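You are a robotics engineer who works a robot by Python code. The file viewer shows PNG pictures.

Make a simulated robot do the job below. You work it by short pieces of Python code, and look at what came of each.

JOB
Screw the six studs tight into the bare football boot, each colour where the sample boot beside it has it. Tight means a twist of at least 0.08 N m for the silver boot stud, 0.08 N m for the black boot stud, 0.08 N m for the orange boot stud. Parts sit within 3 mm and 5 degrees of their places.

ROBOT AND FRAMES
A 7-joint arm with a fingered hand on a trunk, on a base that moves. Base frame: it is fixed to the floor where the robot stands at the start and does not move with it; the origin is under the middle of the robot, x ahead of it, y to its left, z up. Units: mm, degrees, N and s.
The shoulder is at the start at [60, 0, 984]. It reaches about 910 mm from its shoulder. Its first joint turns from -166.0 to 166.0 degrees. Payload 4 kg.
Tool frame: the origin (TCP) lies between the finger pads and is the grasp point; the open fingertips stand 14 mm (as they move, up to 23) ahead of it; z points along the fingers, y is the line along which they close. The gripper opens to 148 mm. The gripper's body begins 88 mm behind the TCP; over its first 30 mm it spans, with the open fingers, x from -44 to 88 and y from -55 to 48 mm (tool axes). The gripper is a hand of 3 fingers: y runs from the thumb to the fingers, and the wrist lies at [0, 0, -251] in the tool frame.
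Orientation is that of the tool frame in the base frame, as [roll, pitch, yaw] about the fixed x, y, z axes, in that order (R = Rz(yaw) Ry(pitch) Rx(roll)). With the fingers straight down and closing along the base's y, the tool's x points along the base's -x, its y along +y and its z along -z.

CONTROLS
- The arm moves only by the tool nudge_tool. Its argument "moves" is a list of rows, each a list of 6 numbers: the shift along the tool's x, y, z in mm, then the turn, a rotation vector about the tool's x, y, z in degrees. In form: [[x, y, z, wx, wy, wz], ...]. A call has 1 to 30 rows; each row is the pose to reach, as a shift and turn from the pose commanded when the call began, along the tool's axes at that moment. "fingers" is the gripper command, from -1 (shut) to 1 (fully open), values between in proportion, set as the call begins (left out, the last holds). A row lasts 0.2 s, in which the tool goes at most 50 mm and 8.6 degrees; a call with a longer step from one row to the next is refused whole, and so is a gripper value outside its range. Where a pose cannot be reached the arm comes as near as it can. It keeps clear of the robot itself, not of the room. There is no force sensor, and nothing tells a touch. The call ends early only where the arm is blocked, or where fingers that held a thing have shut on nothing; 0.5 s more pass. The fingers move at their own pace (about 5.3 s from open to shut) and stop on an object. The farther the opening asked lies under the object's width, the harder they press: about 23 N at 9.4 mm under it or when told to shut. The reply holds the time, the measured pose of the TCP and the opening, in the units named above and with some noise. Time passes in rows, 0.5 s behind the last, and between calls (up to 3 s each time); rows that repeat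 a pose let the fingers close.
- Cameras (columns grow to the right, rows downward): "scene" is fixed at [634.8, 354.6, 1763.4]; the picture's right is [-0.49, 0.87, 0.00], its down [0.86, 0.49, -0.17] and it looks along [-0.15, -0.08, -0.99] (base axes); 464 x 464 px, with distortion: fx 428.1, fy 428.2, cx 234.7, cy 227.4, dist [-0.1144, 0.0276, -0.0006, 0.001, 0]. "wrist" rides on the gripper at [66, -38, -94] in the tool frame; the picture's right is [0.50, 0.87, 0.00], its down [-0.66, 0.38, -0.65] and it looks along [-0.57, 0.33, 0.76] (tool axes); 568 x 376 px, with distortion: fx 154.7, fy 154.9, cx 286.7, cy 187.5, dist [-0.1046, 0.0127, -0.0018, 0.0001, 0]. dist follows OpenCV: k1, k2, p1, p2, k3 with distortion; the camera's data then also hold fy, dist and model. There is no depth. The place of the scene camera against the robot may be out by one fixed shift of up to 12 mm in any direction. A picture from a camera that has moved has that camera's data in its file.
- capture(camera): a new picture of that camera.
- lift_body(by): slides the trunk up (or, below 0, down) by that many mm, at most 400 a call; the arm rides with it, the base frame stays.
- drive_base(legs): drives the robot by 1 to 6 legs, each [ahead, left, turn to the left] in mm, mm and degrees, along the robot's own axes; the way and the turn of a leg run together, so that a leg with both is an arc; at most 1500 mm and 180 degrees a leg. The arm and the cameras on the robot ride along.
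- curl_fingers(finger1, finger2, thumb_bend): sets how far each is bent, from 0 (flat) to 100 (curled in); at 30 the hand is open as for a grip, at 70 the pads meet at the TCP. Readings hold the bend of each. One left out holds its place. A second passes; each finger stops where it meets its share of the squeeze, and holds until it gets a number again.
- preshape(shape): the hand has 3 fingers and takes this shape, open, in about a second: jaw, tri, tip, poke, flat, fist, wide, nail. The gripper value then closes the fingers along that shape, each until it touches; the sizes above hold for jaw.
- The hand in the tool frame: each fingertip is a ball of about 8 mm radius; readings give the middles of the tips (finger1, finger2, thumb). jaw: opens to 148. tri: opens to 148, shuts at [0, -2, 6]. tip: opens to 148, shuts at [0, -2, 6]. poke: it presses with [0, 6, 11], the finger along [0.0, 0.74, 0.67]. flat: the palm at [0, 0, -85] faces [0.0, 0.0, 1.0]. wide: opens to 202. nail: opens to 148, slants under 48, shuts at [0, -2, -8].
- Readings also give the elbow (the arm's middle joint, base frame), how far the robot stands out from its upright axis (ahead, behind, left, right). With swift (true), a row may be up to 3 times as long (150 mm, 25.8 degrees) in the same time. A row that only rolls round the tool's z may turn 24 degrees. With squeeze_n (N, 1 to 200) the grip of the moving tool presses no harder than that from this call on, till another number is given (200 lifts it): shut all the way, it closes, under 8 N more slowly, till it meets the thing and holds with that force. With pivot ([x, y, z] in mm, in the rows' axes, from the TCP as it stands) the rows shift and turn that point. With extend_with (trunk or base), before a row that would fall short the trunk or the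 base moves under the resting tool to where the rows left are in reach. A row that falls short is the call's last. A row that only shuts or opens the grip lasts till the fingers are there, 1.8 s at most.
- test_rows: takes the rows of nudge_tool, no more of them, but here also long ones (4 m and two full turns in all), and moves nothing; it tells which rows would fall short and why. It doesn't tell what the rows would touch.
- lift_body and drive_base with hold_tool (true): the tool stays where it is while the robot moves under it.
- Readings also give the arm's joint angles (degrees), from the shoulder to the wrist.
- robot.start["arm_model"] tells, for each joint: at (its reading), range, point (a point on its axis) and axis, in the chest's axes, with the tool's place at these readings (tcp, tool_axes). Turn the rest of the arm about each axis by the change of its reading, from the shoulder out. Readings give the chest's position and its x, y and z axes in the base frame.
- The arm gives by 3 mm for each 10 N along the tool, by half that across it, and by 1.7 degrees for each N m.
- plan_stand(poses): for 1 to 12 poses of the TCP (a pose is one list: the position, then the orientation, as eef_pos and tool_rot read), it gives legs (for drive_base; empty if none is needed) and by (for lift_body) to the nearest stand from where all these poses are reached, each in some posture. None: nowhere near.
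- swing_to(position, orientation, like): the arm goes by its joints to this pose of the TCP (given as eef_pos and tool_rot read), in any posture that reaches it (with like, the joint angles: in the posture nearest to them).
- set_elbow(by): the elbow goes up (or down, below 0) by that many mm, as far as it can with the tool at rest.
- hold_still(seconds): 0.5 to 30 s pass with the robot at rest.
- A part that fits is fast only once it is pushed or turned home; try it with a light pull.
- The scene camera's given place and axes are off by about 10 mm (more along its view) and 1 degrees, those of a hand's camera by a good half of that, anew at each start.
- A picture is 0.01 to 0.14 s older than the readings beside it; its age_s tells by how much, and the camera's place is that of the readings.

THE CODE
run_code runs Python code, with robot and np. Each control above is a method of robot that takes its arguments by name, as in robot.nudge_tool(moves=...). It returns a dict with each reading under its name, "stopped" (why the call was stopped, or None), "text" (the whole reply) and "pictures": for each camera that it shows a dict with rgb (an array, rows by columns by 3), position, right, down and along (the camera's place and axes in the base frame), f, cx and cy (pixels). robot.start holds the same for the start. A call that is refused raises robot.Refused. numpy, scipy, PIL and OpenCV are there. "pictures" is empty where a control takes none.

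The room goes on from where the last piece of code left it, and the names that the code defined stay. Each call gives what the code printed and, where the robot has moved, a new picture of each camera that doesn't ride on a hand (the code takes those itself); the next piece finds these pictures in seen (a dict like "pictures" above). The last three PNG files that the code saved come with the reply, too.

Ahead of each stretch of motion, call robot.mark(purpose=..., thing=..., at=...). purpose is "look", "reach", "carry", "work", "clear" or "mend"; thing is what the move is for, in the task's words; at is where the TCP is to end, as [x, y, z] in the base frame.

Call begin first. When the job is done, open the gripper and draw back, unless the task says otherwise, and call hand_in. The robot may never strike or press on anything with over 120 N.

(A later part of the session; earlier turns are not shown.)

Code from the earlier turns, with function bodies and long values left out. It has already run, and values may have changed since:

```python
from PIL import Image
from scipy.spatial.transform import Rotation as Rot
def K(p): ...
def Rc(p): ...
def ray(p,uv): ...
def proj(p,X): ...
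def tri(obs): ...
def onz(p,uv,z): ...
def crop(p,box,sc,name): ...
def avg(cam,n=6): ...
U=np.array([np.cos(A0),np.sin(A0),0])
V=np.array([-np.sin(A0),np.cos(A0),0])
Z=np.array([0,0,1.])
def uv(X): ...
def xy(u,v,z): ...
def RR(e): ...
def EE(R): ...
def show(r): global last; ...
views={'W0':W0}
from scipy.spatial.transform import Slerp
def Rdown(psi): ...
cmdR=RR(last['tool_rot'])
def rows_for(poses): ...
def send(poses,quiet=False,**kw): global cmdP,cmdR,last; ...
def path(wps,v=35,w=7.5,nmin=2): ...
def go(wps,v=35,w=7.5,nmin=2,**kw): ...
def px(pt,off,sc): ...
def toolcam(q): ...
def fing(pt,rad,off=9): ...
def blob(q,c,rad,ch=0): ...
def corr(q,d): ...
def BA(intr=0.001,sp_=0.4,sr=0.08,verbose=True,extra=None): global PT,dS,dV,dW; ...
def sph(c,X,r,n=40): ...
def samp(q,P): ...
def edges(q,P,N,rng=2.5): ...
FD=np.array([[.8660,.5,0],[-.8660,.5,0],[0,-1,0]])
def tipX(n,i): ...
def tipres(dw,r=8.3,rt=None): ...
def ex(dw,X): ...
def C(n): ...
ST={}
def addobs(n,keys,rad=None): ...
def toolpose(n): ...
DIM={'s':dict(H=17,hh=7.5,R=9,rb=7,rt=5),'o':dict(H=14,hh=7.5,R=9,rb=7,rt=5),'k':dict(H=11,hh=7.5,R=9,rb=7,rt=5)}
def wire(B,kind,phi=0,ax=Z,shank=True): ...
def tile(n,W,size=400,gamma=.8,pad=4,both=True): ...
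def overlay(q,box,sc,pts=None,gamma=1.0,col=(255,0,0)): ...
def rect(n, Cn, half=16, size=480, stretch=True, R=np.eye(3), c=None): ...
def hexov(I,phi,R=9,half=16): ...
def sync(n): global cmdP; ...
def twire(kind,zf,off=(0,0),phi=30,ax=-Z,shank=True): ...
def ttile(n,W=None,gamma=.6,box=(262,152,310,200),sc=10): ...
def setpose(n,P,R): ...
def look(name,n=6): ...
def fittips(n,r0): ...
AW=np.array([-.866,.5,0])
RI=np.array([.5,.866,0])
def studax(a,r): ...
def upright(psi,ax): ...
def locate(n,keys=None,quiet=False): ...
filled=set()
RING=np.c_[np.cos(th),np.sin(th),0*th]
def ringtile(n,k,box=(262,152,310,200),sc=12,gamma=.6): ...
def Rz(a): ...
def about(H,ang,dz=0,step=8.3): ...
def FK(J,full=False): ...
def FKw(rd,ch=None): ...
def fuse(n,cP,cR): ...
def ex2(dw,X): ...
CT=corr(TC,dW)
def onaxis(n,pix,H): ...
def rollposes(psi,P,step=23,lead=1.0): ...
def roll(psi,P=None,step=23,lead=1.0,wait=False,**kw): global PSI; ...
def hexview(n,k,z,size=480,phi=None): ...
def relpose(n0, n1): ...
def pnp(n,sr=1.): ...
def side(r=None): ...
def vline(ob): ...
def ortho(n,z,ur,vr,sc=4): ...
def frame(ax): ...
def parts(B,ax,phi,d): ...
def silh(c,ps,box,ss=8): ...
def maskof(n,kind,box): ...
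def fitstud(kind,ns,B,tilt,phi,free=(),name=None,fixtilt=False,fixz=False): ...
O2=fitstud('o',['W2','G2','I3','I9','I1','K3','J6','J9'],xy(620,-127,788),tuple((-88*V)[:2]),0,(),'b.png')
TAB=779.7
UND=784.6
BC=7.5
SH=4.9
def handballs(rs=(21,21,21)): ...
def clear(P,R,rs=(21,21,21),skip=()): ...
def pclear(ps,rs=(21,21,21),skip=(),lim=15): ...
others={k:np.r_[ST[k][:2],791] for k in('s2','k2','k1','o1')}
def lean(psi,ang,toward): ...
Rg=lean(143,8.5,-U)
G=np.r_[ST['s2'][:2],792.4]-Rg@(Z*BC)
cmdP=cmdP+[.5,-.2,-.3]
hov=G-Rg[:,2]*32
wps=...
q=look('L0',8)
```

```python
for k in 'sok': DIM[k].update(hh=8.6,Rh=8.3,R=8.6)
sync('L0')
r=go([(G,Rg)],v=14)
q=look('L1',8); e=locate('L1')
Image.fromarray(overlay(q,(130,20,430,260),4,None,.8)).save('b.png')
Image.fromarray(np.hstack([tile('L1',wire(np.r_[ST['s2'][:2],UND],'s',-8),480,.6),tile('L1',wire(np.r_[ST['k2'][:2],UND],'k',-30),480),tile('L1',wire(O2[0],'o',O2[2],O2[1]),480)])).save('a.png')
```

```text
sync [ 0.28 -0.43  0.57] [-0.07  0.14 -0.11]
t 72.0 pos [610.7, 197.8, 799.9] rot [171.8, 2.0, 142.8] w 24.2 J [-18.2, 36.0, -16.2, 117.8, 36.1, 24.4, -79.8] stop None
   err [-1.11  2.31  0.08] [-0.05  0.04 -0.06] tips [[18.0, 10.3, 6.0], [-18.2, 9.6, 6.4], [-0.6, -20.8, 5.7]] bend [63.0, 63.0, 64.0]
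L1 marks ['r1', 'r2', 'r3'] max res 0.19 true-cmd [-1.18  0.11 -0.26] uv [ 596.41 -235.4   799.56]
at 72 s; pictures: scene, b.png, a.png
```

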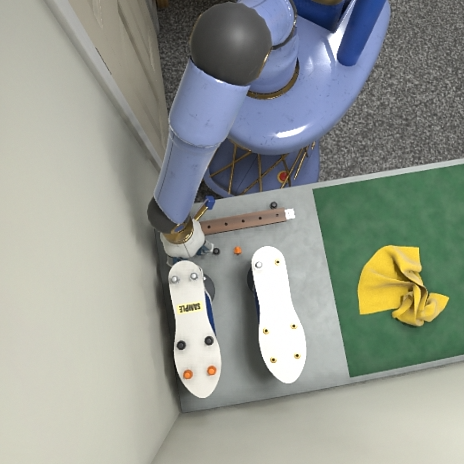

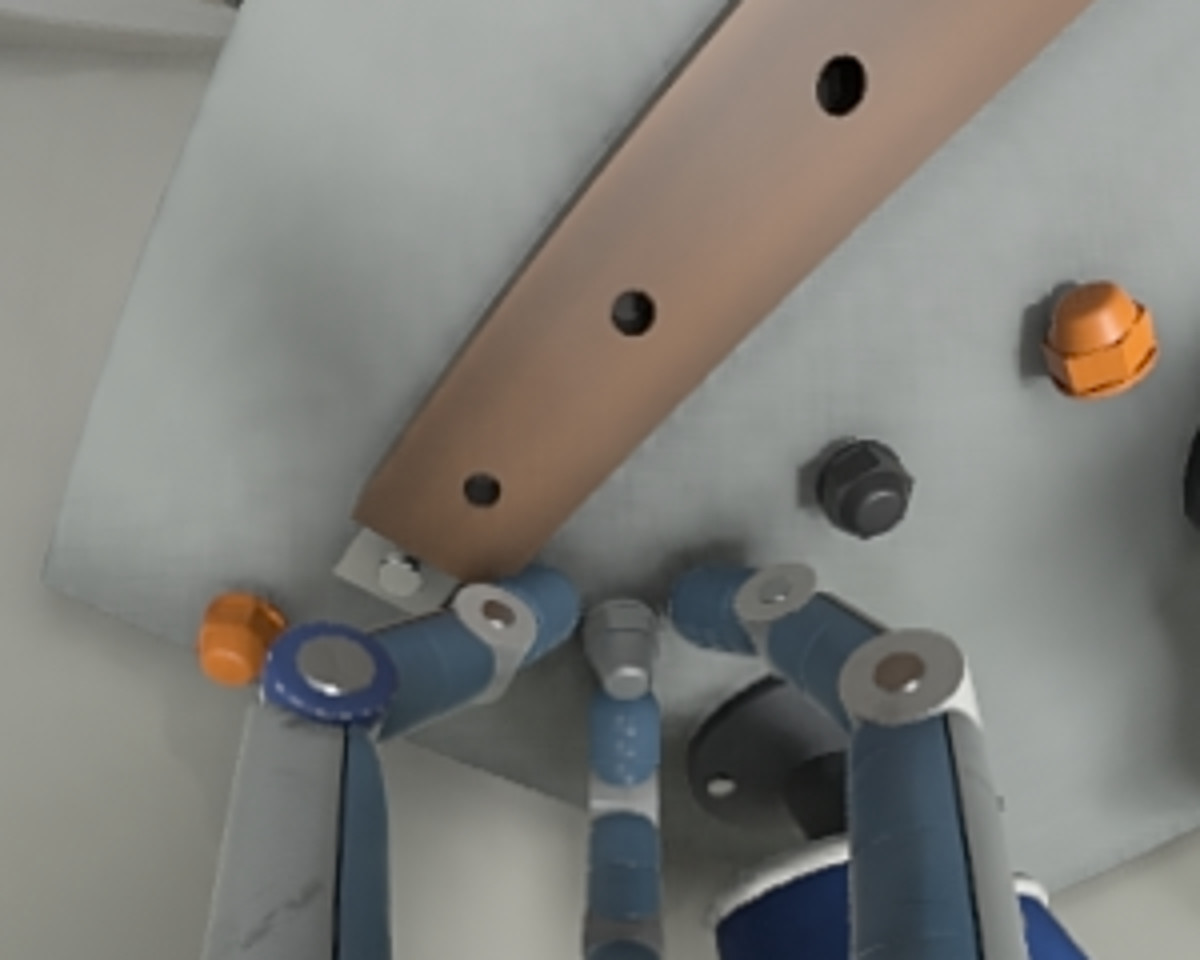

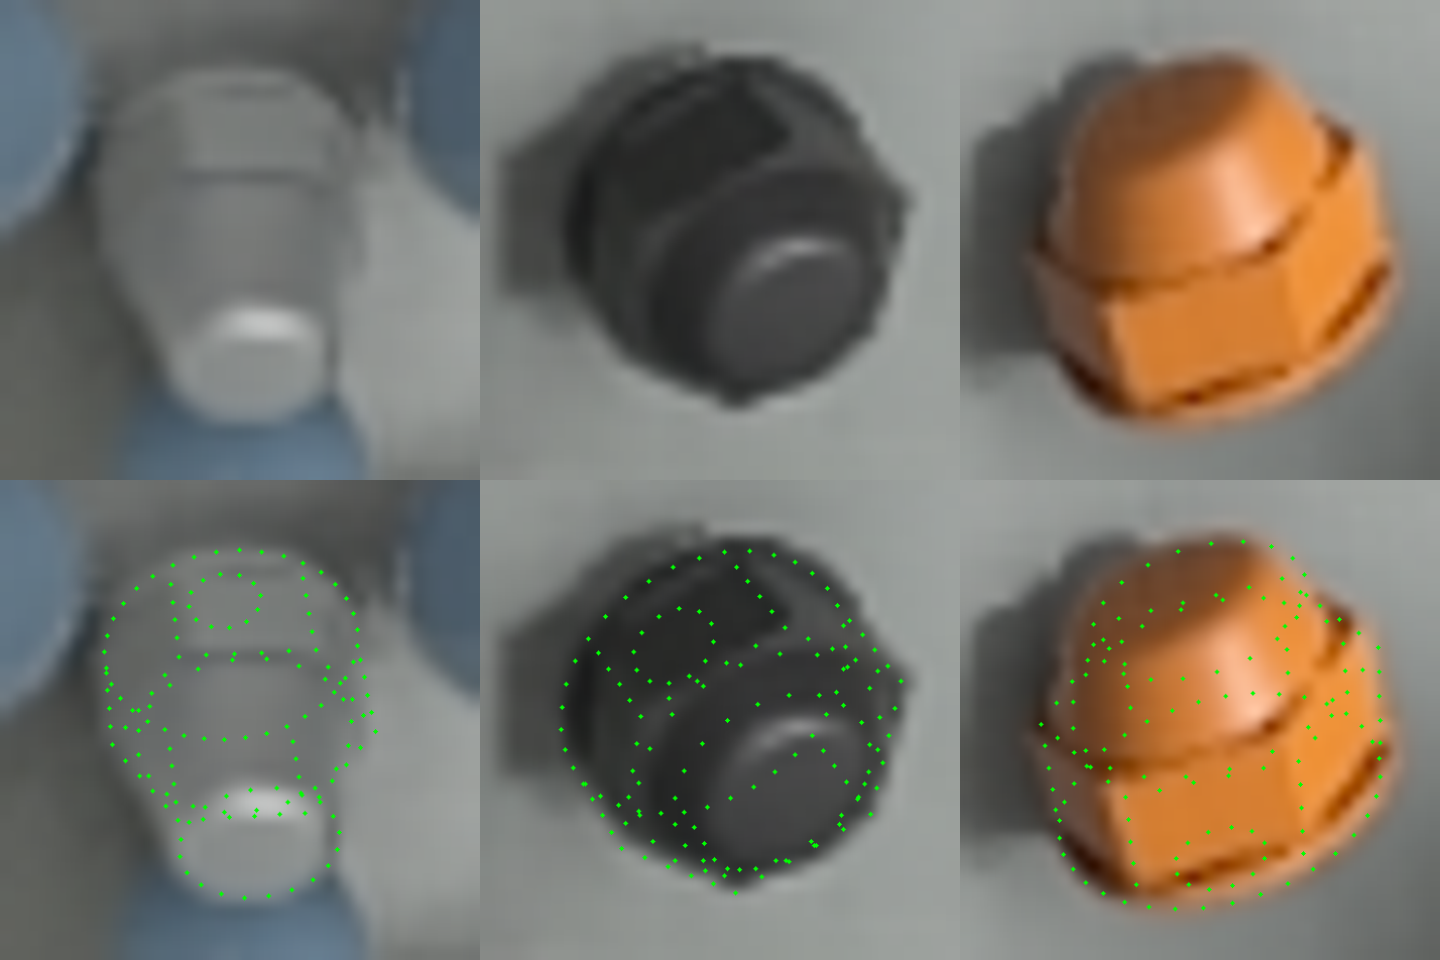

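```python
sync('L1'); sB=np.r_[ST['s2'][:2],UND]-.3*(Rg@RI)*[1,1,0]
G2=np.r_[sB[:2],792.3]-Rg@(Z*BC)
r=send([(G2,Rg)]*5,fingers=-1,squeeze_n=7)
q=look('L2',8); e=locate('L2')
Image.fromarray(np.hstack([tile(n,wire(sB,'s',-8),480,.6) for n in('L1','L2')])).save('a.png')
```

```text
sync [-1.18  0.11 -0.26] [-0.03  0.1  -0.06]
t 73.2 pos [611.6, 196.0, 800.2] rot [171.8, 1.9, 142.7] w 14.1 J [-18.3, 36.1, -16.4, 117.5, 36.1, 24.7, -79.7] stop None
   err [-0.17  0.81  0.48] [ 0.02  0.12 -0.16] tips [[11.8, 7.3, 5.1], [-13.2, 6.6, 5.6], [-0.3, -14.1, 6.1]] bend [67.0, 66.0, 66.0]
L2 marks ['r1', 'r2', 'r3'] max res 0.15 true-cmd [0.03 0.58 0.37] uv [ 597.43 -236.01  800.09]
at 73 s; pictures: scene, a.png
```

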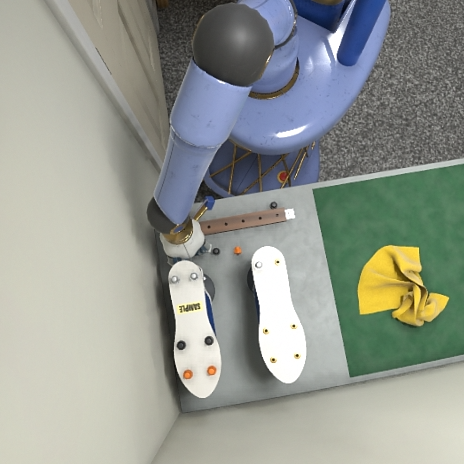

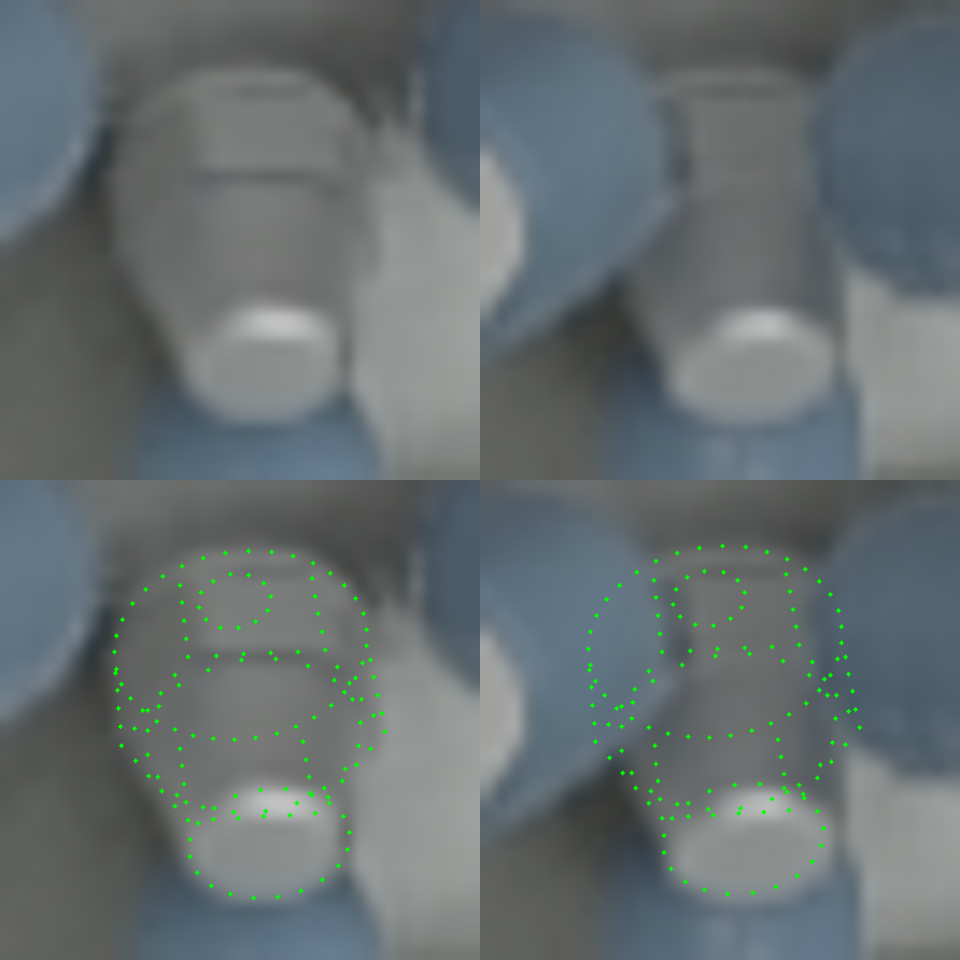

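```python
P,R=toolpose('L2'); tip=R.T@(sB-Z*SH-P); top=R.T@(sB+Z*18-P)+.7*RI+.5*AW; ax=(top-tip)/np.linalg.norm(top-tip); print(tip,ax,np.degrees(np.arccos(-ax[2])))
tc=CT
for off in(8,9.5):
    print('closed f1',fing(px((935,546),(130,60),5),FD[0],off),fing(px((1092,648),(130,60),5),FD[0],off+1.5),'thumb',fing(px((657,583),(130,60),5),FD[2],off),fing(px((455,636),(130,60),5),FD[2],off+2))
    print('r20 f1',fing(px((773,590),(130,20),4),FD[0],off),fing(px((898,671),(130,20),4),FD[0],off+1.5),'thumb',fing(px((497,613),(130,20),4),FD[2],off),fing(px((335,664),(130,20),4),FD[2],off+2))
H=PT['h2']; Ri=upright(283,ax); Pi=H+Z*12-Ri@tip
robot.mark(purpose='carry',thing='silver boot stud',at=(Pi-Z*14).tolist())
others.pop('s2')
wps=[(cmdP-Rg[:,2]*25,Rg),(cmdP-Rg[:,2]*70-U*8,lean(155,8.5,-U)),(xy(565,-185,925),upright(195,ax)),(xy(620,-85,980),upright(250,ax)),(Pi,Ri)]
ps=path(wps); print(len(ps),pclear(ps,(15,15,15))); print(robot.test_rows(moves=rows_for(ps[:30]))['text'])
```

```text
[ 0.09 -2.32 20.28] [-0.04  0.18 -0.98] 10.519456754312513
closed f1 (np.float64(31.7), np.float64(-6.1)) (np.float64(46.3), np.float64(-39.2)) thumb (np.float64(25.7), np.float64(-11.9)) (np.float64(47.8), np.float64(-39.2))
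r20 f1 (np.float64(36.5), np.float64(-7.4)) (np.float64(49.8), np.float64(-39.6)) thumb (np.float64(31.4), np.float64(-11.8)) (np.float64(51.5), np.float64(-40.4))
closed f1 (np.float64(32.0), np.float64(-8.3)) (np.float64(46.3), np.float64(-40.7)) thumb (np.float64(26.1), np.float64(-13.9)) (np.float64(47.7), np.float64(-40.6))
r20 f1 (np.float64(36.7), np.float64(-9.5)) (np.float64(49.6), np.float64(-41.1)) thumb (np.float64(31.7), np.float64(-13.8)) (np.float64(51.3), np.float64(-41.8))
23 {'table': 7.0, 'rack': 8.0, 'sample': 3.1, 'boot': 14.0, 'h1': 13.1}
every row is in reach
fingertips at the last pose, as now bent (base frame): [[545.0, 367.0, 957.0], [539.0, 391.0, 957.0], [562.0, 383.0, 953.0]]
at 73 s; pictures: scene
```

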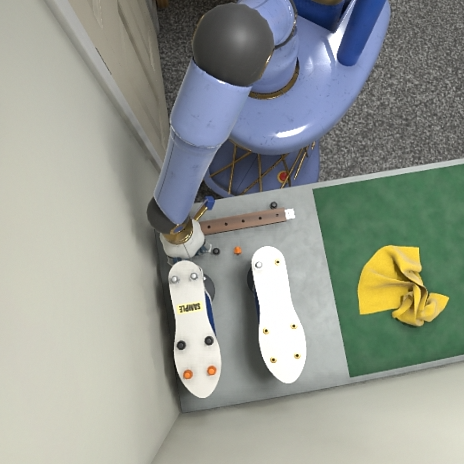

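```python
def handballs(rs=(21,21,21)):
    B=[]
    for i,(d,r_) in enumerate(zip(FD,rs)):
        e=r_-14.5
        J=np.array([[r_,7.5],[26+e*.9,-12.5] if i==2 else [np.interp(r_,[14.5,20.5,30,82],[31.8,36.6,44,80]),np.interp(r_,[14.5,30,82],[-7,-10,-15])],[np.interp(r_,[14.5,20.5,30,82],[47,50.5,55,64]),-40],[36,-80]])
        for a,b,ra,rb in zip(J,J[1:],(8.2,9,10.5),(9,10.5,12)):
            for t in np.linspace(0,1,7): p=a+(b-a)*t; B.append([*(d*p[0]+Z*p[1]),ra+(rb-ra)*t])
    for z,R_ in[(-88,46),(-100,46),(-112,46),(-124,46),(-134,46),(-160,36),(-190,36),(-220,38)]:
        B+=[[*(R_*e+Z*z),2] for e in RING]
    B.append([0,0,-251,45]); B+=[[*(-AW*a+Z*z),15] for a,z in((86,-104),(78,-110),(60,-135))]
    return np.array(B)
print(pclear(ps,(15,15,15)))
r=send(ps)
q=look('L3',8); e=locate('L3')
Image.fromarray(np.hstack([ttile('L2',wire(tip+ax*SH,'s',30,ax)),ttile('L3',wire(tip+ax*SH,'s',30,ax)),ringtile('L3','h2',sc=10)])).save('a.png')
Image.fromarray(overlay(q,(100,20,400,260),4,None,.8)).save('b.png')
```

```text
{'table': 7.0, 'rack': 8.9, 'sample': 3.1, 'boot': 14.0, 'h1': 13.1}
t 78.2 pos [549.6, 379.0, 960.2] rot [169.5, 2.2, -77.7] w 13.7 J [-24.5, 27.4, 7.2, 94.6, 2.3, 67.5, -162.2] stop None
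   err [ 0.24 -0.52 -1.28] [ 0.06  0.21 -0.5 ] tips [[12.7, 7.2, 5.8], [-12.7, 7.7, 6.0], [-0.3, -14.1, 6.1]] bend [67.0, 66.0, 66.0]
L3 marks ['m1', 'm2', 'r2', 'r3', 'r4', 'r5', 'r6', 't1', 't2'] max res 0.23 true-cmd [ 0.24  0.41 -0.99] uv [665.94 -54.1  960.5 ]
at 78 s; pictures: scene, a.png, b.png
```

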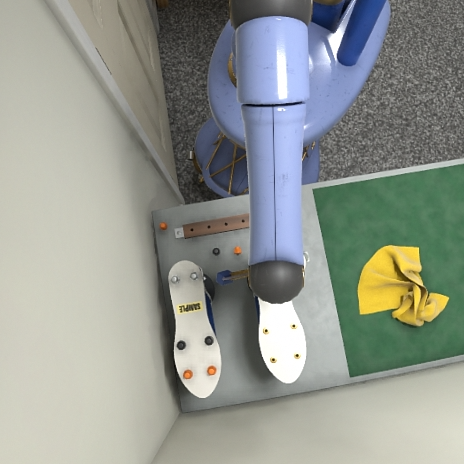

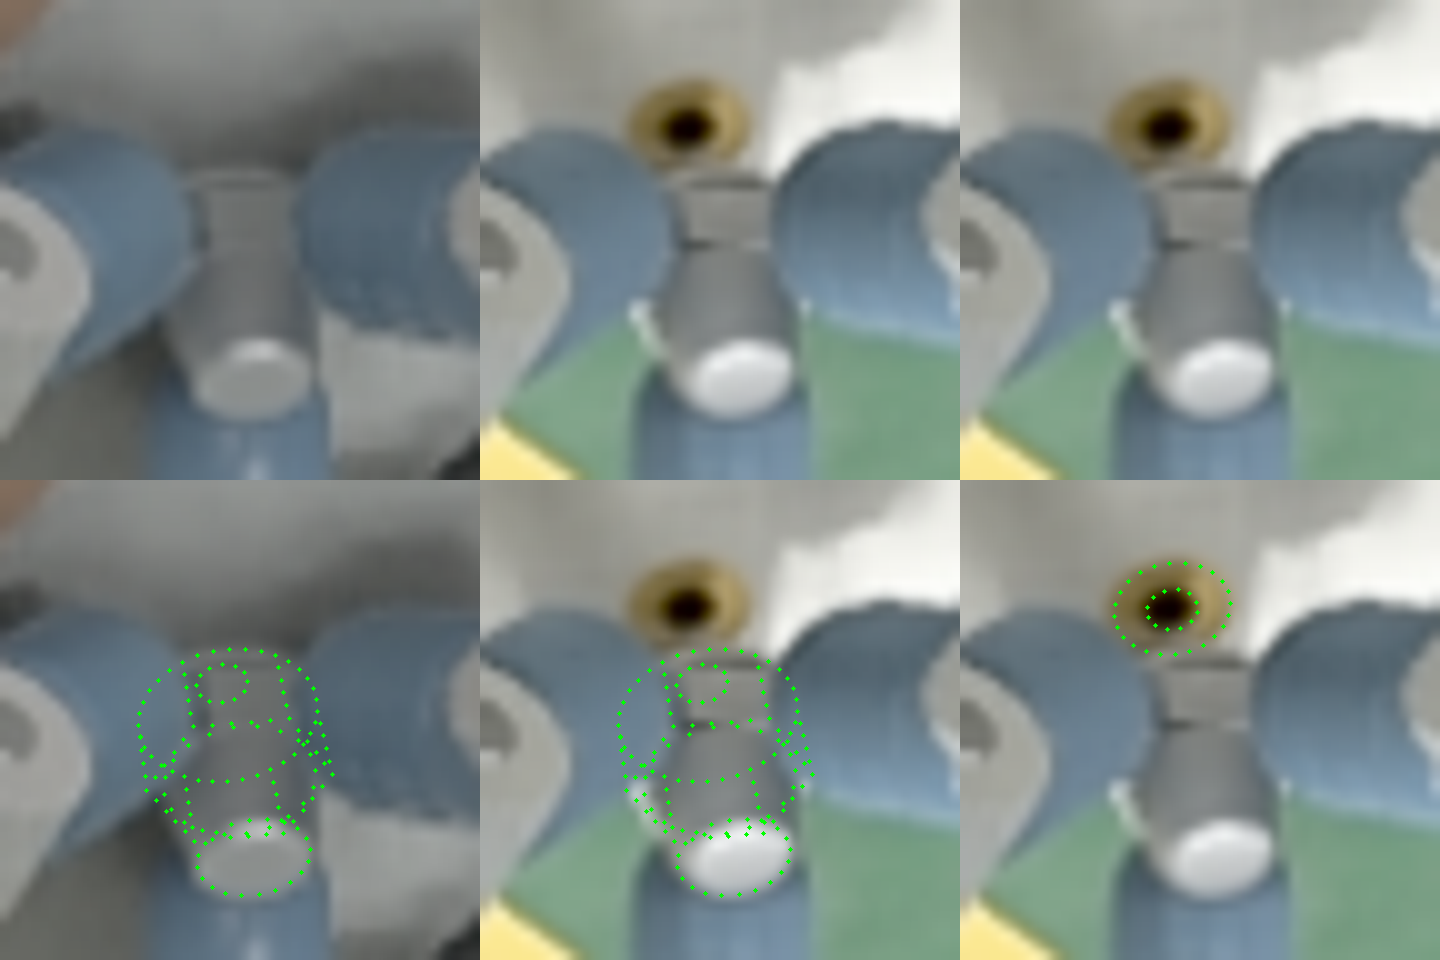

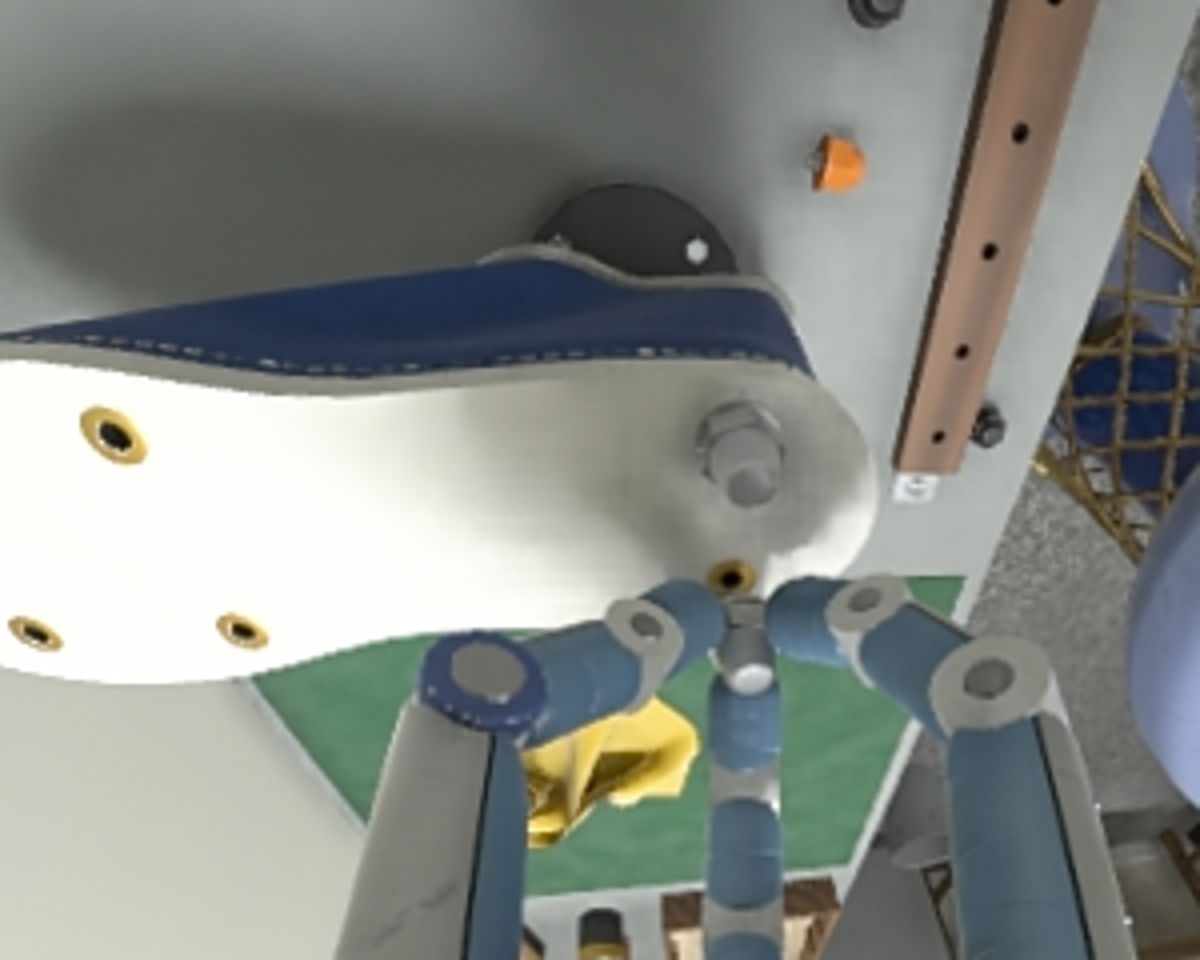

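```python
Hn=onz(C('L3'),px((209,128),(262,152),10),PT['h2'][2]); print(Hn-PT['h2']); PT['h2']=H=Hn
sync('L3'); Pi=H-Z*3.3-Ri@tip; filled.add('h2')
r=go([(Pi+Z*7,Ri),(Pi,Ri)],v=3.5)
q=look('L4'); e=locate('L4'); P,R=toolpose('L4'); print('tip rel',P+R@tip-H)
if (P+R@tip-H)[2]<-1.3:
    robot.mark(purpose='work',thing='silver boot stud',at=cmdP.tolist())
    r=send(about(H,-40,0,7)); q=look('L5'); e=locate('L5'); P,R=toolpose('L5'); print('tip rel',P+R@tip-H)
Image.fromarray(np.hstack([ringtile(n,'h2',sc=10) for n in('L3','L4','L5') if n in views])).save('a.png')
```

```text
[0.38 0.06 0.  ]
sync [ 0.24  0.41 -0.99] [ 0.02  0.27 -0.41]
t 79.5 pos [549.1, 380.0, 948.6] rot [169.6, 2.4, -77.2] w 13.1 J [-24.4, 28.3, 7.4, 95.2, 2.1, 65.8, -162.6] stop None
   err [-0.63  0.43  2.42] [ 0.28  0.15 -0.01] tips [[13.0, 7.2, 5.4], [-10.5, 5.5, 4.6], [-0.3, -14.1, 6.1]] bend [67.0, 68.0, 66.0]
L4 marks ['m1', 'm2', 'r2', 'r3', 'r4', 'r5', 'r6', 't2'] max res 0.14 true-cmd [0.18 0.52 3.46] uv [666.28 -54.18 949.64]
tip rel [0.12 0.58 0.17]
at 80 s; pictures: scene, a.png
```

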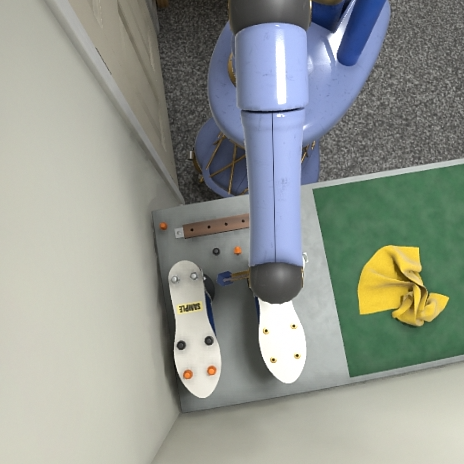

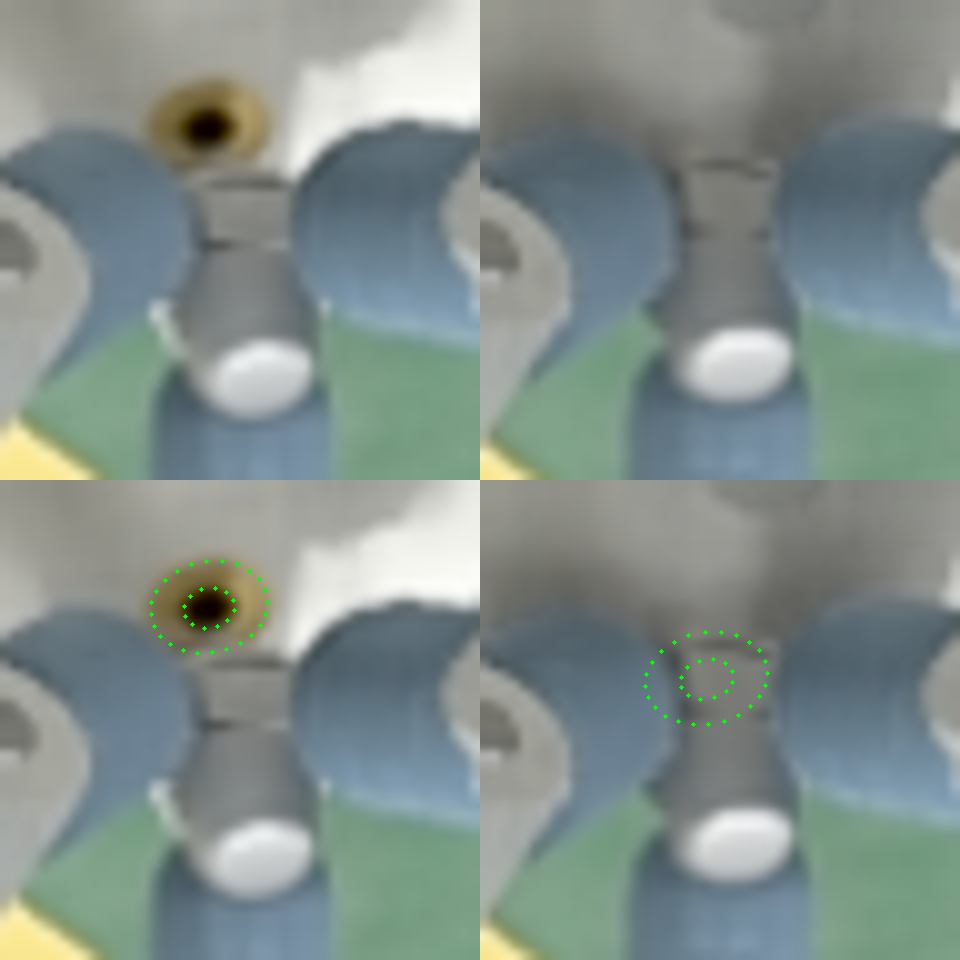

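```python
print(onaxis('L4',px((254,364),(262,152),10),H))
robot.mark(purpose='work',thing='silver boot stud',at=(cmdP+Z*2).tolist())
r=send(about(H,-42,2.0,7)); q=look('L5'); e=locate('L5'); print(side())
Image.fromarray(np.hstack([ringtile(n,'h2',sc=10) for n in('L4','L5') if n in views])).save('a.png')
```

```text
(np.float64(21.626281938878265), np.float64(-0.28119544133786034))
t 81.1 pos [548.8, 378.4, 950.6] rot [169.6, 2.4, -119.5] w 13.9 J [-27.3, 24.1, -0.2, 101.7, 11.9, 58.5, -130.1] stop None
   err [-0.33 -0.28  2.42] [ 0.31 -0.07 -0.31] tips [[12.0, 5.9, 4.4], [-11.9, 6.4, 4.9], [-0.3, -14.1, 6.1]] bend [67.0, 68.0, 66.0]
L5 marks ['m1', 'r4', 'r5', 'r6', 't1'] max res 0.17 true-cmd [0.14 0.06 2.02] uv [664.94 -54.81 950.2 ]
[-0.89  0.41 -0.3 ]
at 81 s; pictures: scene, a.png
```

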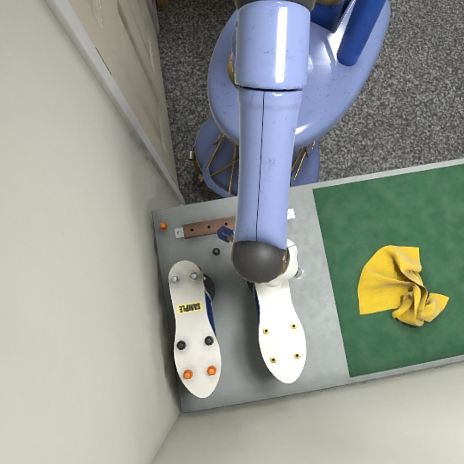

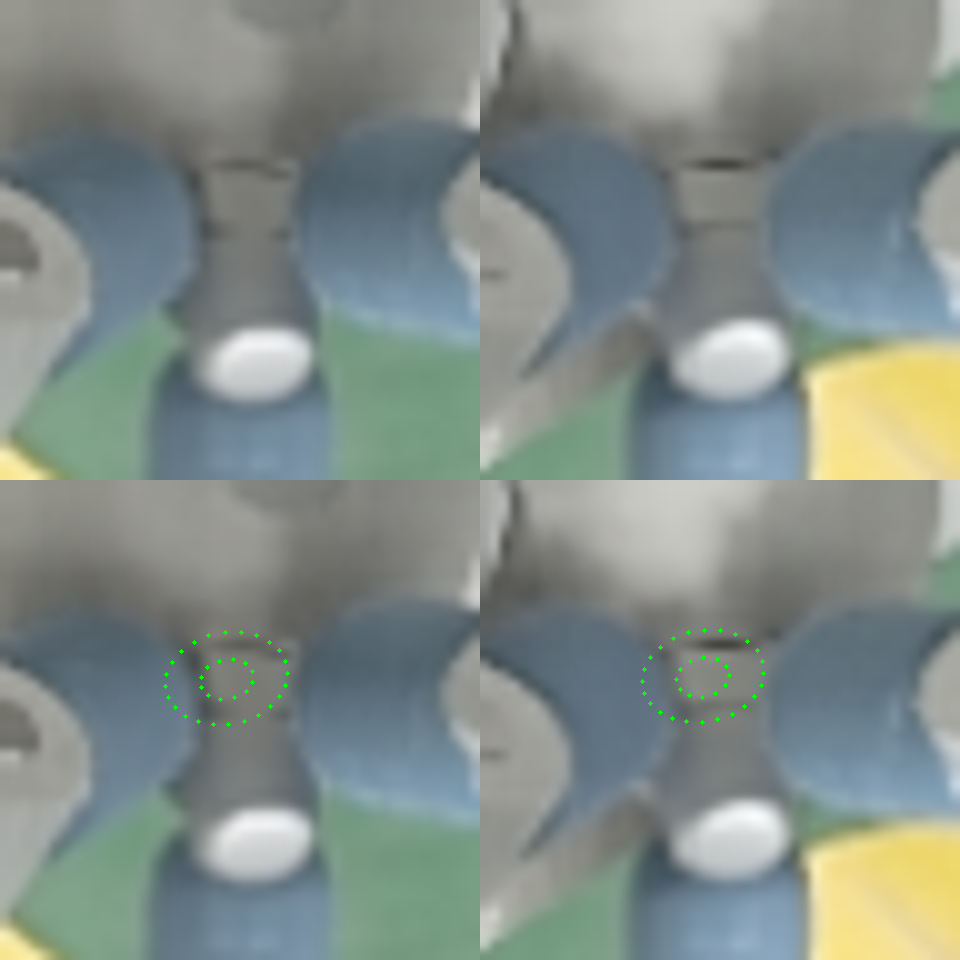

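```python
T=np.r_[H[:2],950.0]
ps=[(cmdP+Z*1.5,cmdR)]; c0=cmdP; cmdP=cmdP+Z*1.5; ps+=path([(T,Rdown(300))],w=8); cmdP=c0
r=send(ps,fingers=-.66); PSI=300.; look('L6'); e=locate('L6'); print(uv(last['elbow']))
Image.fromarray(np.hstack([ringtile('L6','h2',sc=10)])).save('a.png')
```

```text
t 83.7 pos [548.8, 380.8, 951.4] rot [180.0, 0.2, -60.2] w 23.7 J [-24.1, 21.9, 10.8, 104.3, -4.7, 54.3, -172.6] stop None
   err [0.53 0.89 1.4 ] [ 0.17  0.1  -0.2 ] tips [[16.6, 10.0, 6.7], [-18.1, 10.1, 5.8], [0.1, -20.5, 5.9]] bend [63.0, 63.0, 64.0]
L6 marks ['m1', 'm2', 'r1', 'r2', 'r3', 'r4', 'r5', 'r6', 't2'] max res 0.14 true-cmd [0.9  0.17 1.45] uv [665.71 -53.71 951.45]
[ 382.52  -43.4  1360.2 ]
at 84 s; pictures: scene, a.png
```

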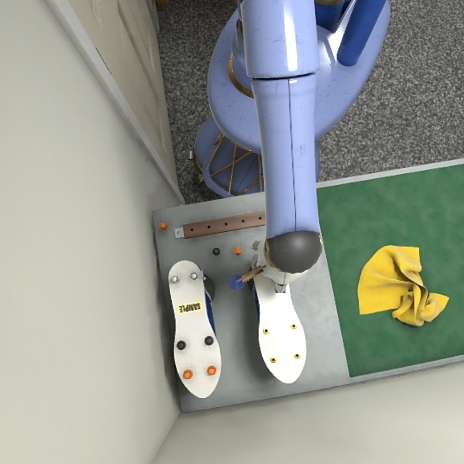

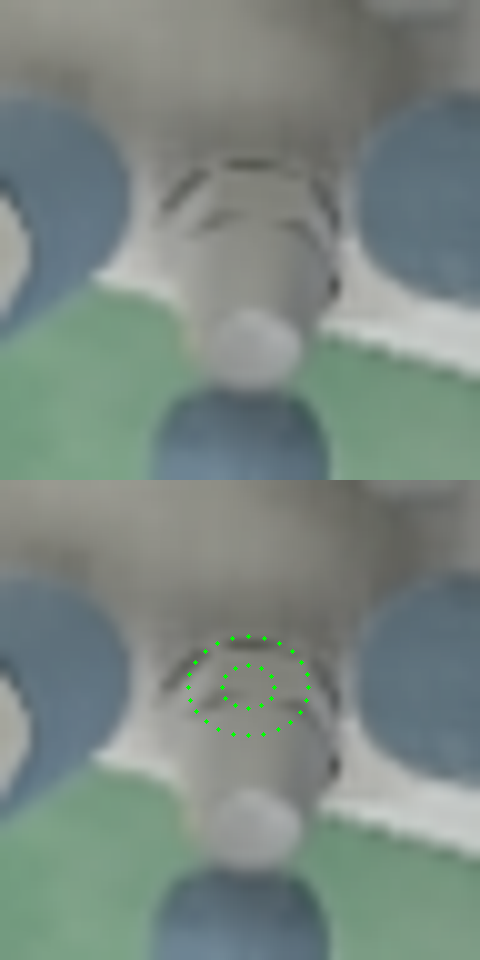

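```python
cmdP=cmdP+[.7,.1,1.2]
r=send([(T,cmdR)]*4,fingers=-1,squeeze_n=8)
r=roll(-60,T); look('L7'); e=locate('L7'); print(side())
Image.fromarray(np.hstack([ringtile(n,'h2',sc=10) for n in('L6','L7')])).save('a.png')
```

```text
t 84.8 pos [549.6, 379.8, 950.0] rot [179.9, 0.2, -60.4] w 12.9 J [-24.2, 22.1, 10.7, 104.4, -4.8, 54.1, -172.4] stop None
   err [ 1.33 -0.11  0.  ] [ 0.12  0.19 -0.4 ] tips [[11.4, 7.0, 5.3], [-12.5, 7.1, 5.4], [0.2, -13.4, 6.3]] bend [67.0, 67.0, 67.0]
t 88.7 pos [548.2, 380.7, 951.9] rot [-179.8, 0.1, -60.7] w 11.2 J [-79.4, 36.0, -62.8, 104.7, 36.4, 62.2, 153.8] stop None
   err [-0.07  0.79  1.9 ] [ 0.19 -0.12 -0.7 ] tips [[10.8, 5.5, 5.1], [-11.5, 7.8, 5.1], [0.1, -12.0, 5.2]] bend [68.0, 68.0, 67.0]
L7 marks ['m1', 'm2', 'r1', 'r2', 'r3', 'r4', 'r5', 'r6', 't2'] max res 0.13 true-cmd [ 0.1  -0.34  2.14] uv [664.77 -53.61 952.14]
[-0.64 -1.    0.1 ]
at 89 s; pictures: scene, a.png
```

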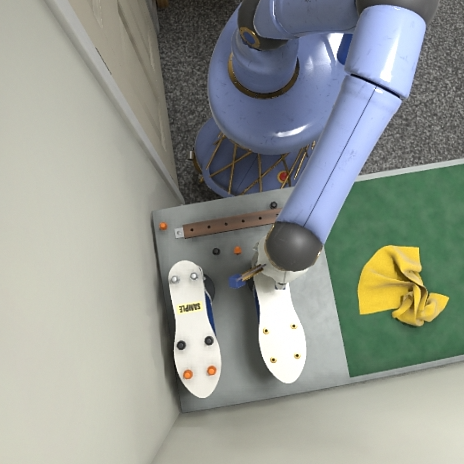

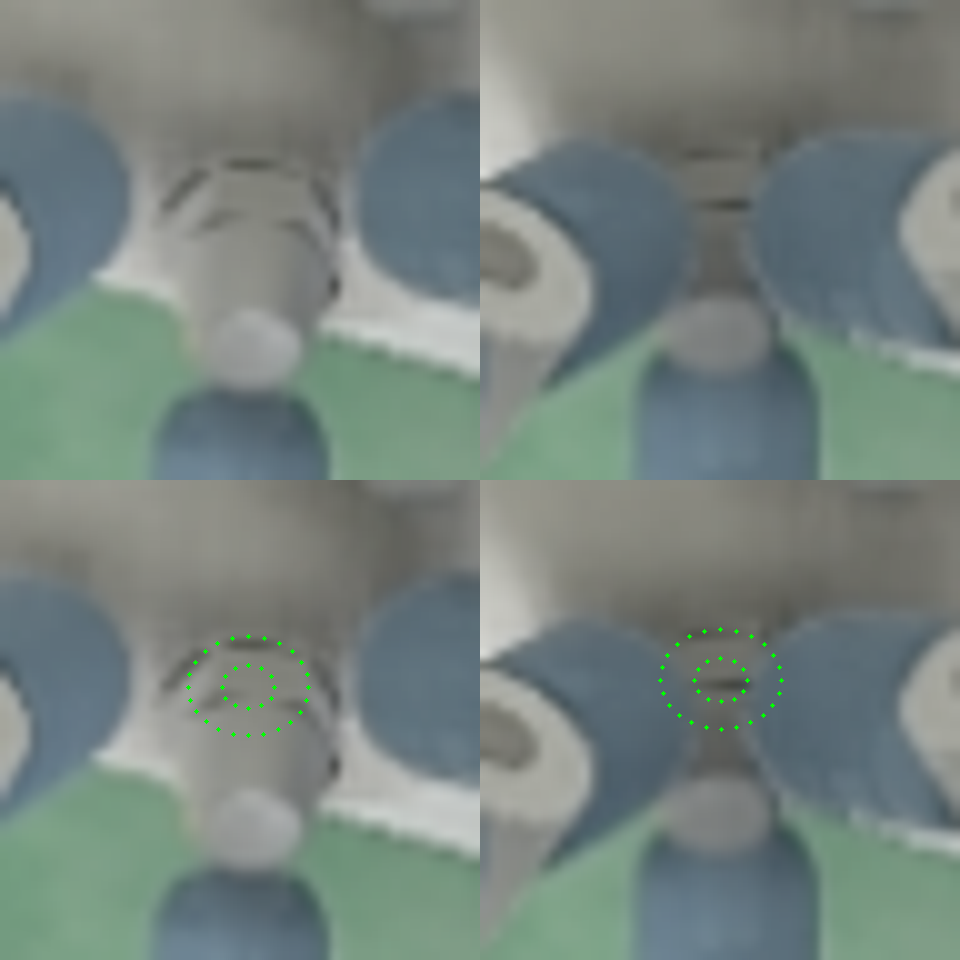

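```python
T=np.r_[H[:2],951.0]
r=roll(300,T,lead=.15,wait=True,fingers=-0.68)
r=send([(cmdP,cmdR)],fingers=-1,squeeze_n=8)
r=roll(-85,T-Z*.8); look('L8'); e=locate('L8'); print(side())
Image.fromarray(np.hstack([ringtile(n,'h2',sc=10) for n in('L7','L8')])).save('a.png')
```

```text
t 93.6 pos [549.5, 379.5, 951.7] rot [179.9, 0.3, -60.1] w 23.3 J [-22.1, 22.0, 13.2, 104.8, -5.9, 53.9, -171.7] stop None
   err [ 1.23 -0.41  0.7 ] [ 0.21  0.24 -0.1 ] tips [[17.2, 10.8, 6.3], [-16.9, 9.0, 5.8], [0.4, -20.4, 5.7]] bend [64.0, 64.0, 64.0]
t 94.9 pos [547.9, 379.4, 950.3] rot [180.0, 0.0, -60.1] w 11.1 J [-22.2, 22.0, 13.3, 104.7, -6.0, 54.0, -171.8] stop None
   err [-0.37 -0.51 -0.7 ] [-0.   0.  -0.1] tips [[10.1, 6.2, 5.1], [-11.1, 6.5, 4.8], [-0.1, -11.3, 5.7]] bend [68.0, 68.0, 68.0]
t 98.9 pos [547.9, 379.2, 949.9] rot [179.9, 0.3, -85.2] w 11.3 J [-83.7, 43.3, -72.5, 104.6, 45.2, 67.7, 171.5] stop None
   err [-0.37 -0.71 -0.3 ] [ 0.29  0.13 -0.2 ] tips [[9.7, 4.9, 3.8], [-10.6, 5.2, 4.5], [0.6, -10.6, 5.0]] bend [69.0, 69.0, 67.0]
L8 marks ['m1', 'm2', 'r2', 'r3', 'r4', 'r5', 'r6', 't1', 't2'] max res 0.21 true-cmd [ 0.02 -0.21  1.32] uv [664.79 -53.45 951.52]
[-0.61  0.8   0.6 ]
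at 99 s; pictures: scene, a.png
```

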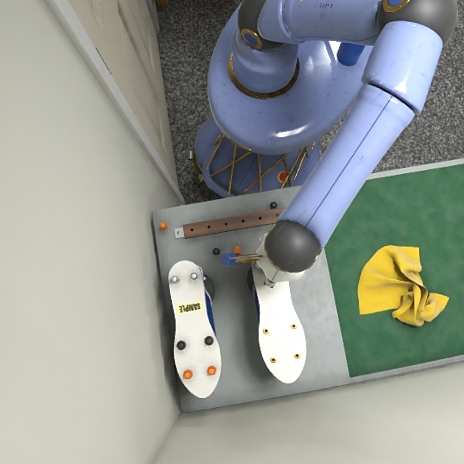

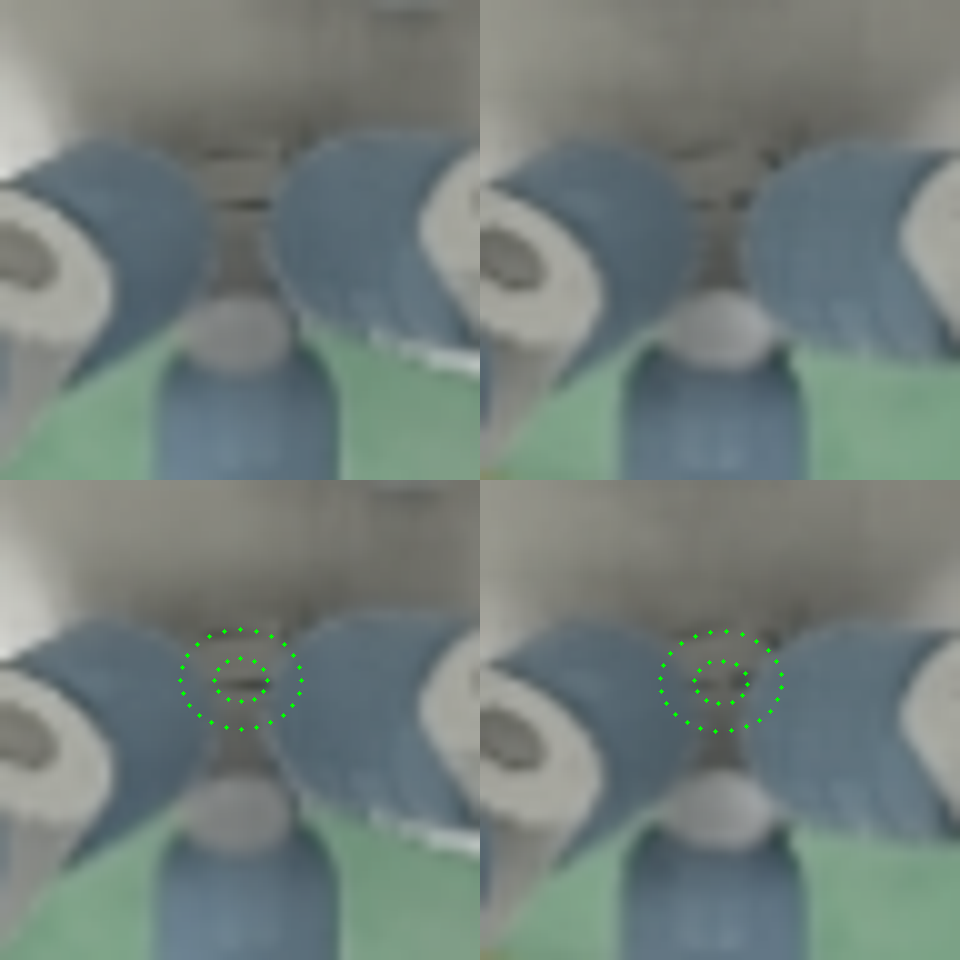

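```python
def rollto(psi,Pmid,Pend,**kw):
    # open, roll back at height Pmid, and sink to Pend over the last rows
    global PSI
    ps=[(cmdP,cmdR)]+rollposes(psi,np.array(Pmid,float),23,.15)
    ps[-1]=((np.array(Pmid)+Pend)/2,ps[-1][1]); ps.append((np.array(Pend,float),ps[-1][1]))
    r=send(ps,**kw); PSI=psi+(EE(cmdR)[2]-psi+180)%360-180; return r
T=np.r_[H[:2],945.3]
r=rollto(283,T+Z*5.5,T,fingers=-.66); look('L9'); e=locate('L9')
Image.fromarray(np.hstack([ringtile(n,'h2',sc=10) for n in('L9',)])).save('a.png')
```

```text
Traceback (most recent call last):
  File "code55", line 9, in <module>
    r=rollto(283,T+Z*5.5,T,fingers=-.66); look('L9'); e=locate('L9')
  File "code55", line 7, in rollto
    r=send(ps,**kw); PSI=psi+(EE(cmdR)[2]-psi+180)%360-180; return r
  File "code5", line 10, in send
    r=robot.nudge_tool(moves=rows_for(poses),**kw)
Refused: row 18 steps farther than a row can; nothing moved
at 99 s; pictures: scene
```

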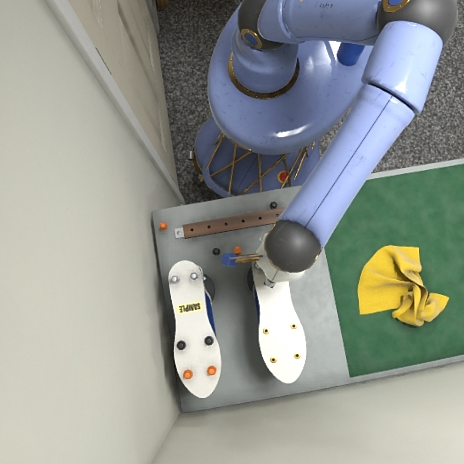

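```python
def rollz(psi,zs,step=23,**kw):
    # open and roll to psi; zs is a list of (psi, z)
    global PSI
    d=psi-PSI; n=max(2,int(np.ceil(abs(d)/step+1))); w=np.ones(n); w[0]=w[-1]=.5; a=PSI+d*np.cumsum(w)/w.sum()
    ps=[(cmdP,cmdR)]+[(np.r_[cmdP[:2],np.interp(x,[PSI]+[p for p,_ in zs],[cmdP[2]]+[z for _,z in zs])],Rdown(x)) for x in a]
    r=send(ps,**kw); PSI=psi+(EE(cmdR)[2]-psi+180)%360-180; return r
r=rollz(283,[(-40,950.8),(170,950.8),(283,945.3)],fingers=-.66); look('L9'); e=locate('L9')
Image.fromarray(np.hstack([ringtile(n,'h2',sc=10) for n in('L9',)])).save('a.png')
```

```text
t 103.8 pos [547.7, 379.6, 943.8] rot [-179.9, -0.1, -77.0] w 25.8 J [-29.3, 22.2, 4.5, 105.0, -2.3, 52.9, -157.8] stop None
   err [-0.57 -0.31 -1.5 ] [-0.07 -0.12  0.  ] tips [[18.3, 10.4, 6.1], [-18.6, 10.3, 5.7], [-0.4, -19.9, 5.7]] bend [64.0, 63.0, 63.0]
L9 marks ['m1', 'm2', 'r2', 'r3', 'r4', 'r5', 'r6', 't1', 't2'] max res 0.11 true-cmd [ 0.09 -0.04 -0.18] uv [664.95 -53.36 945.12]
at 104 s; pictures: scene, a.png
```

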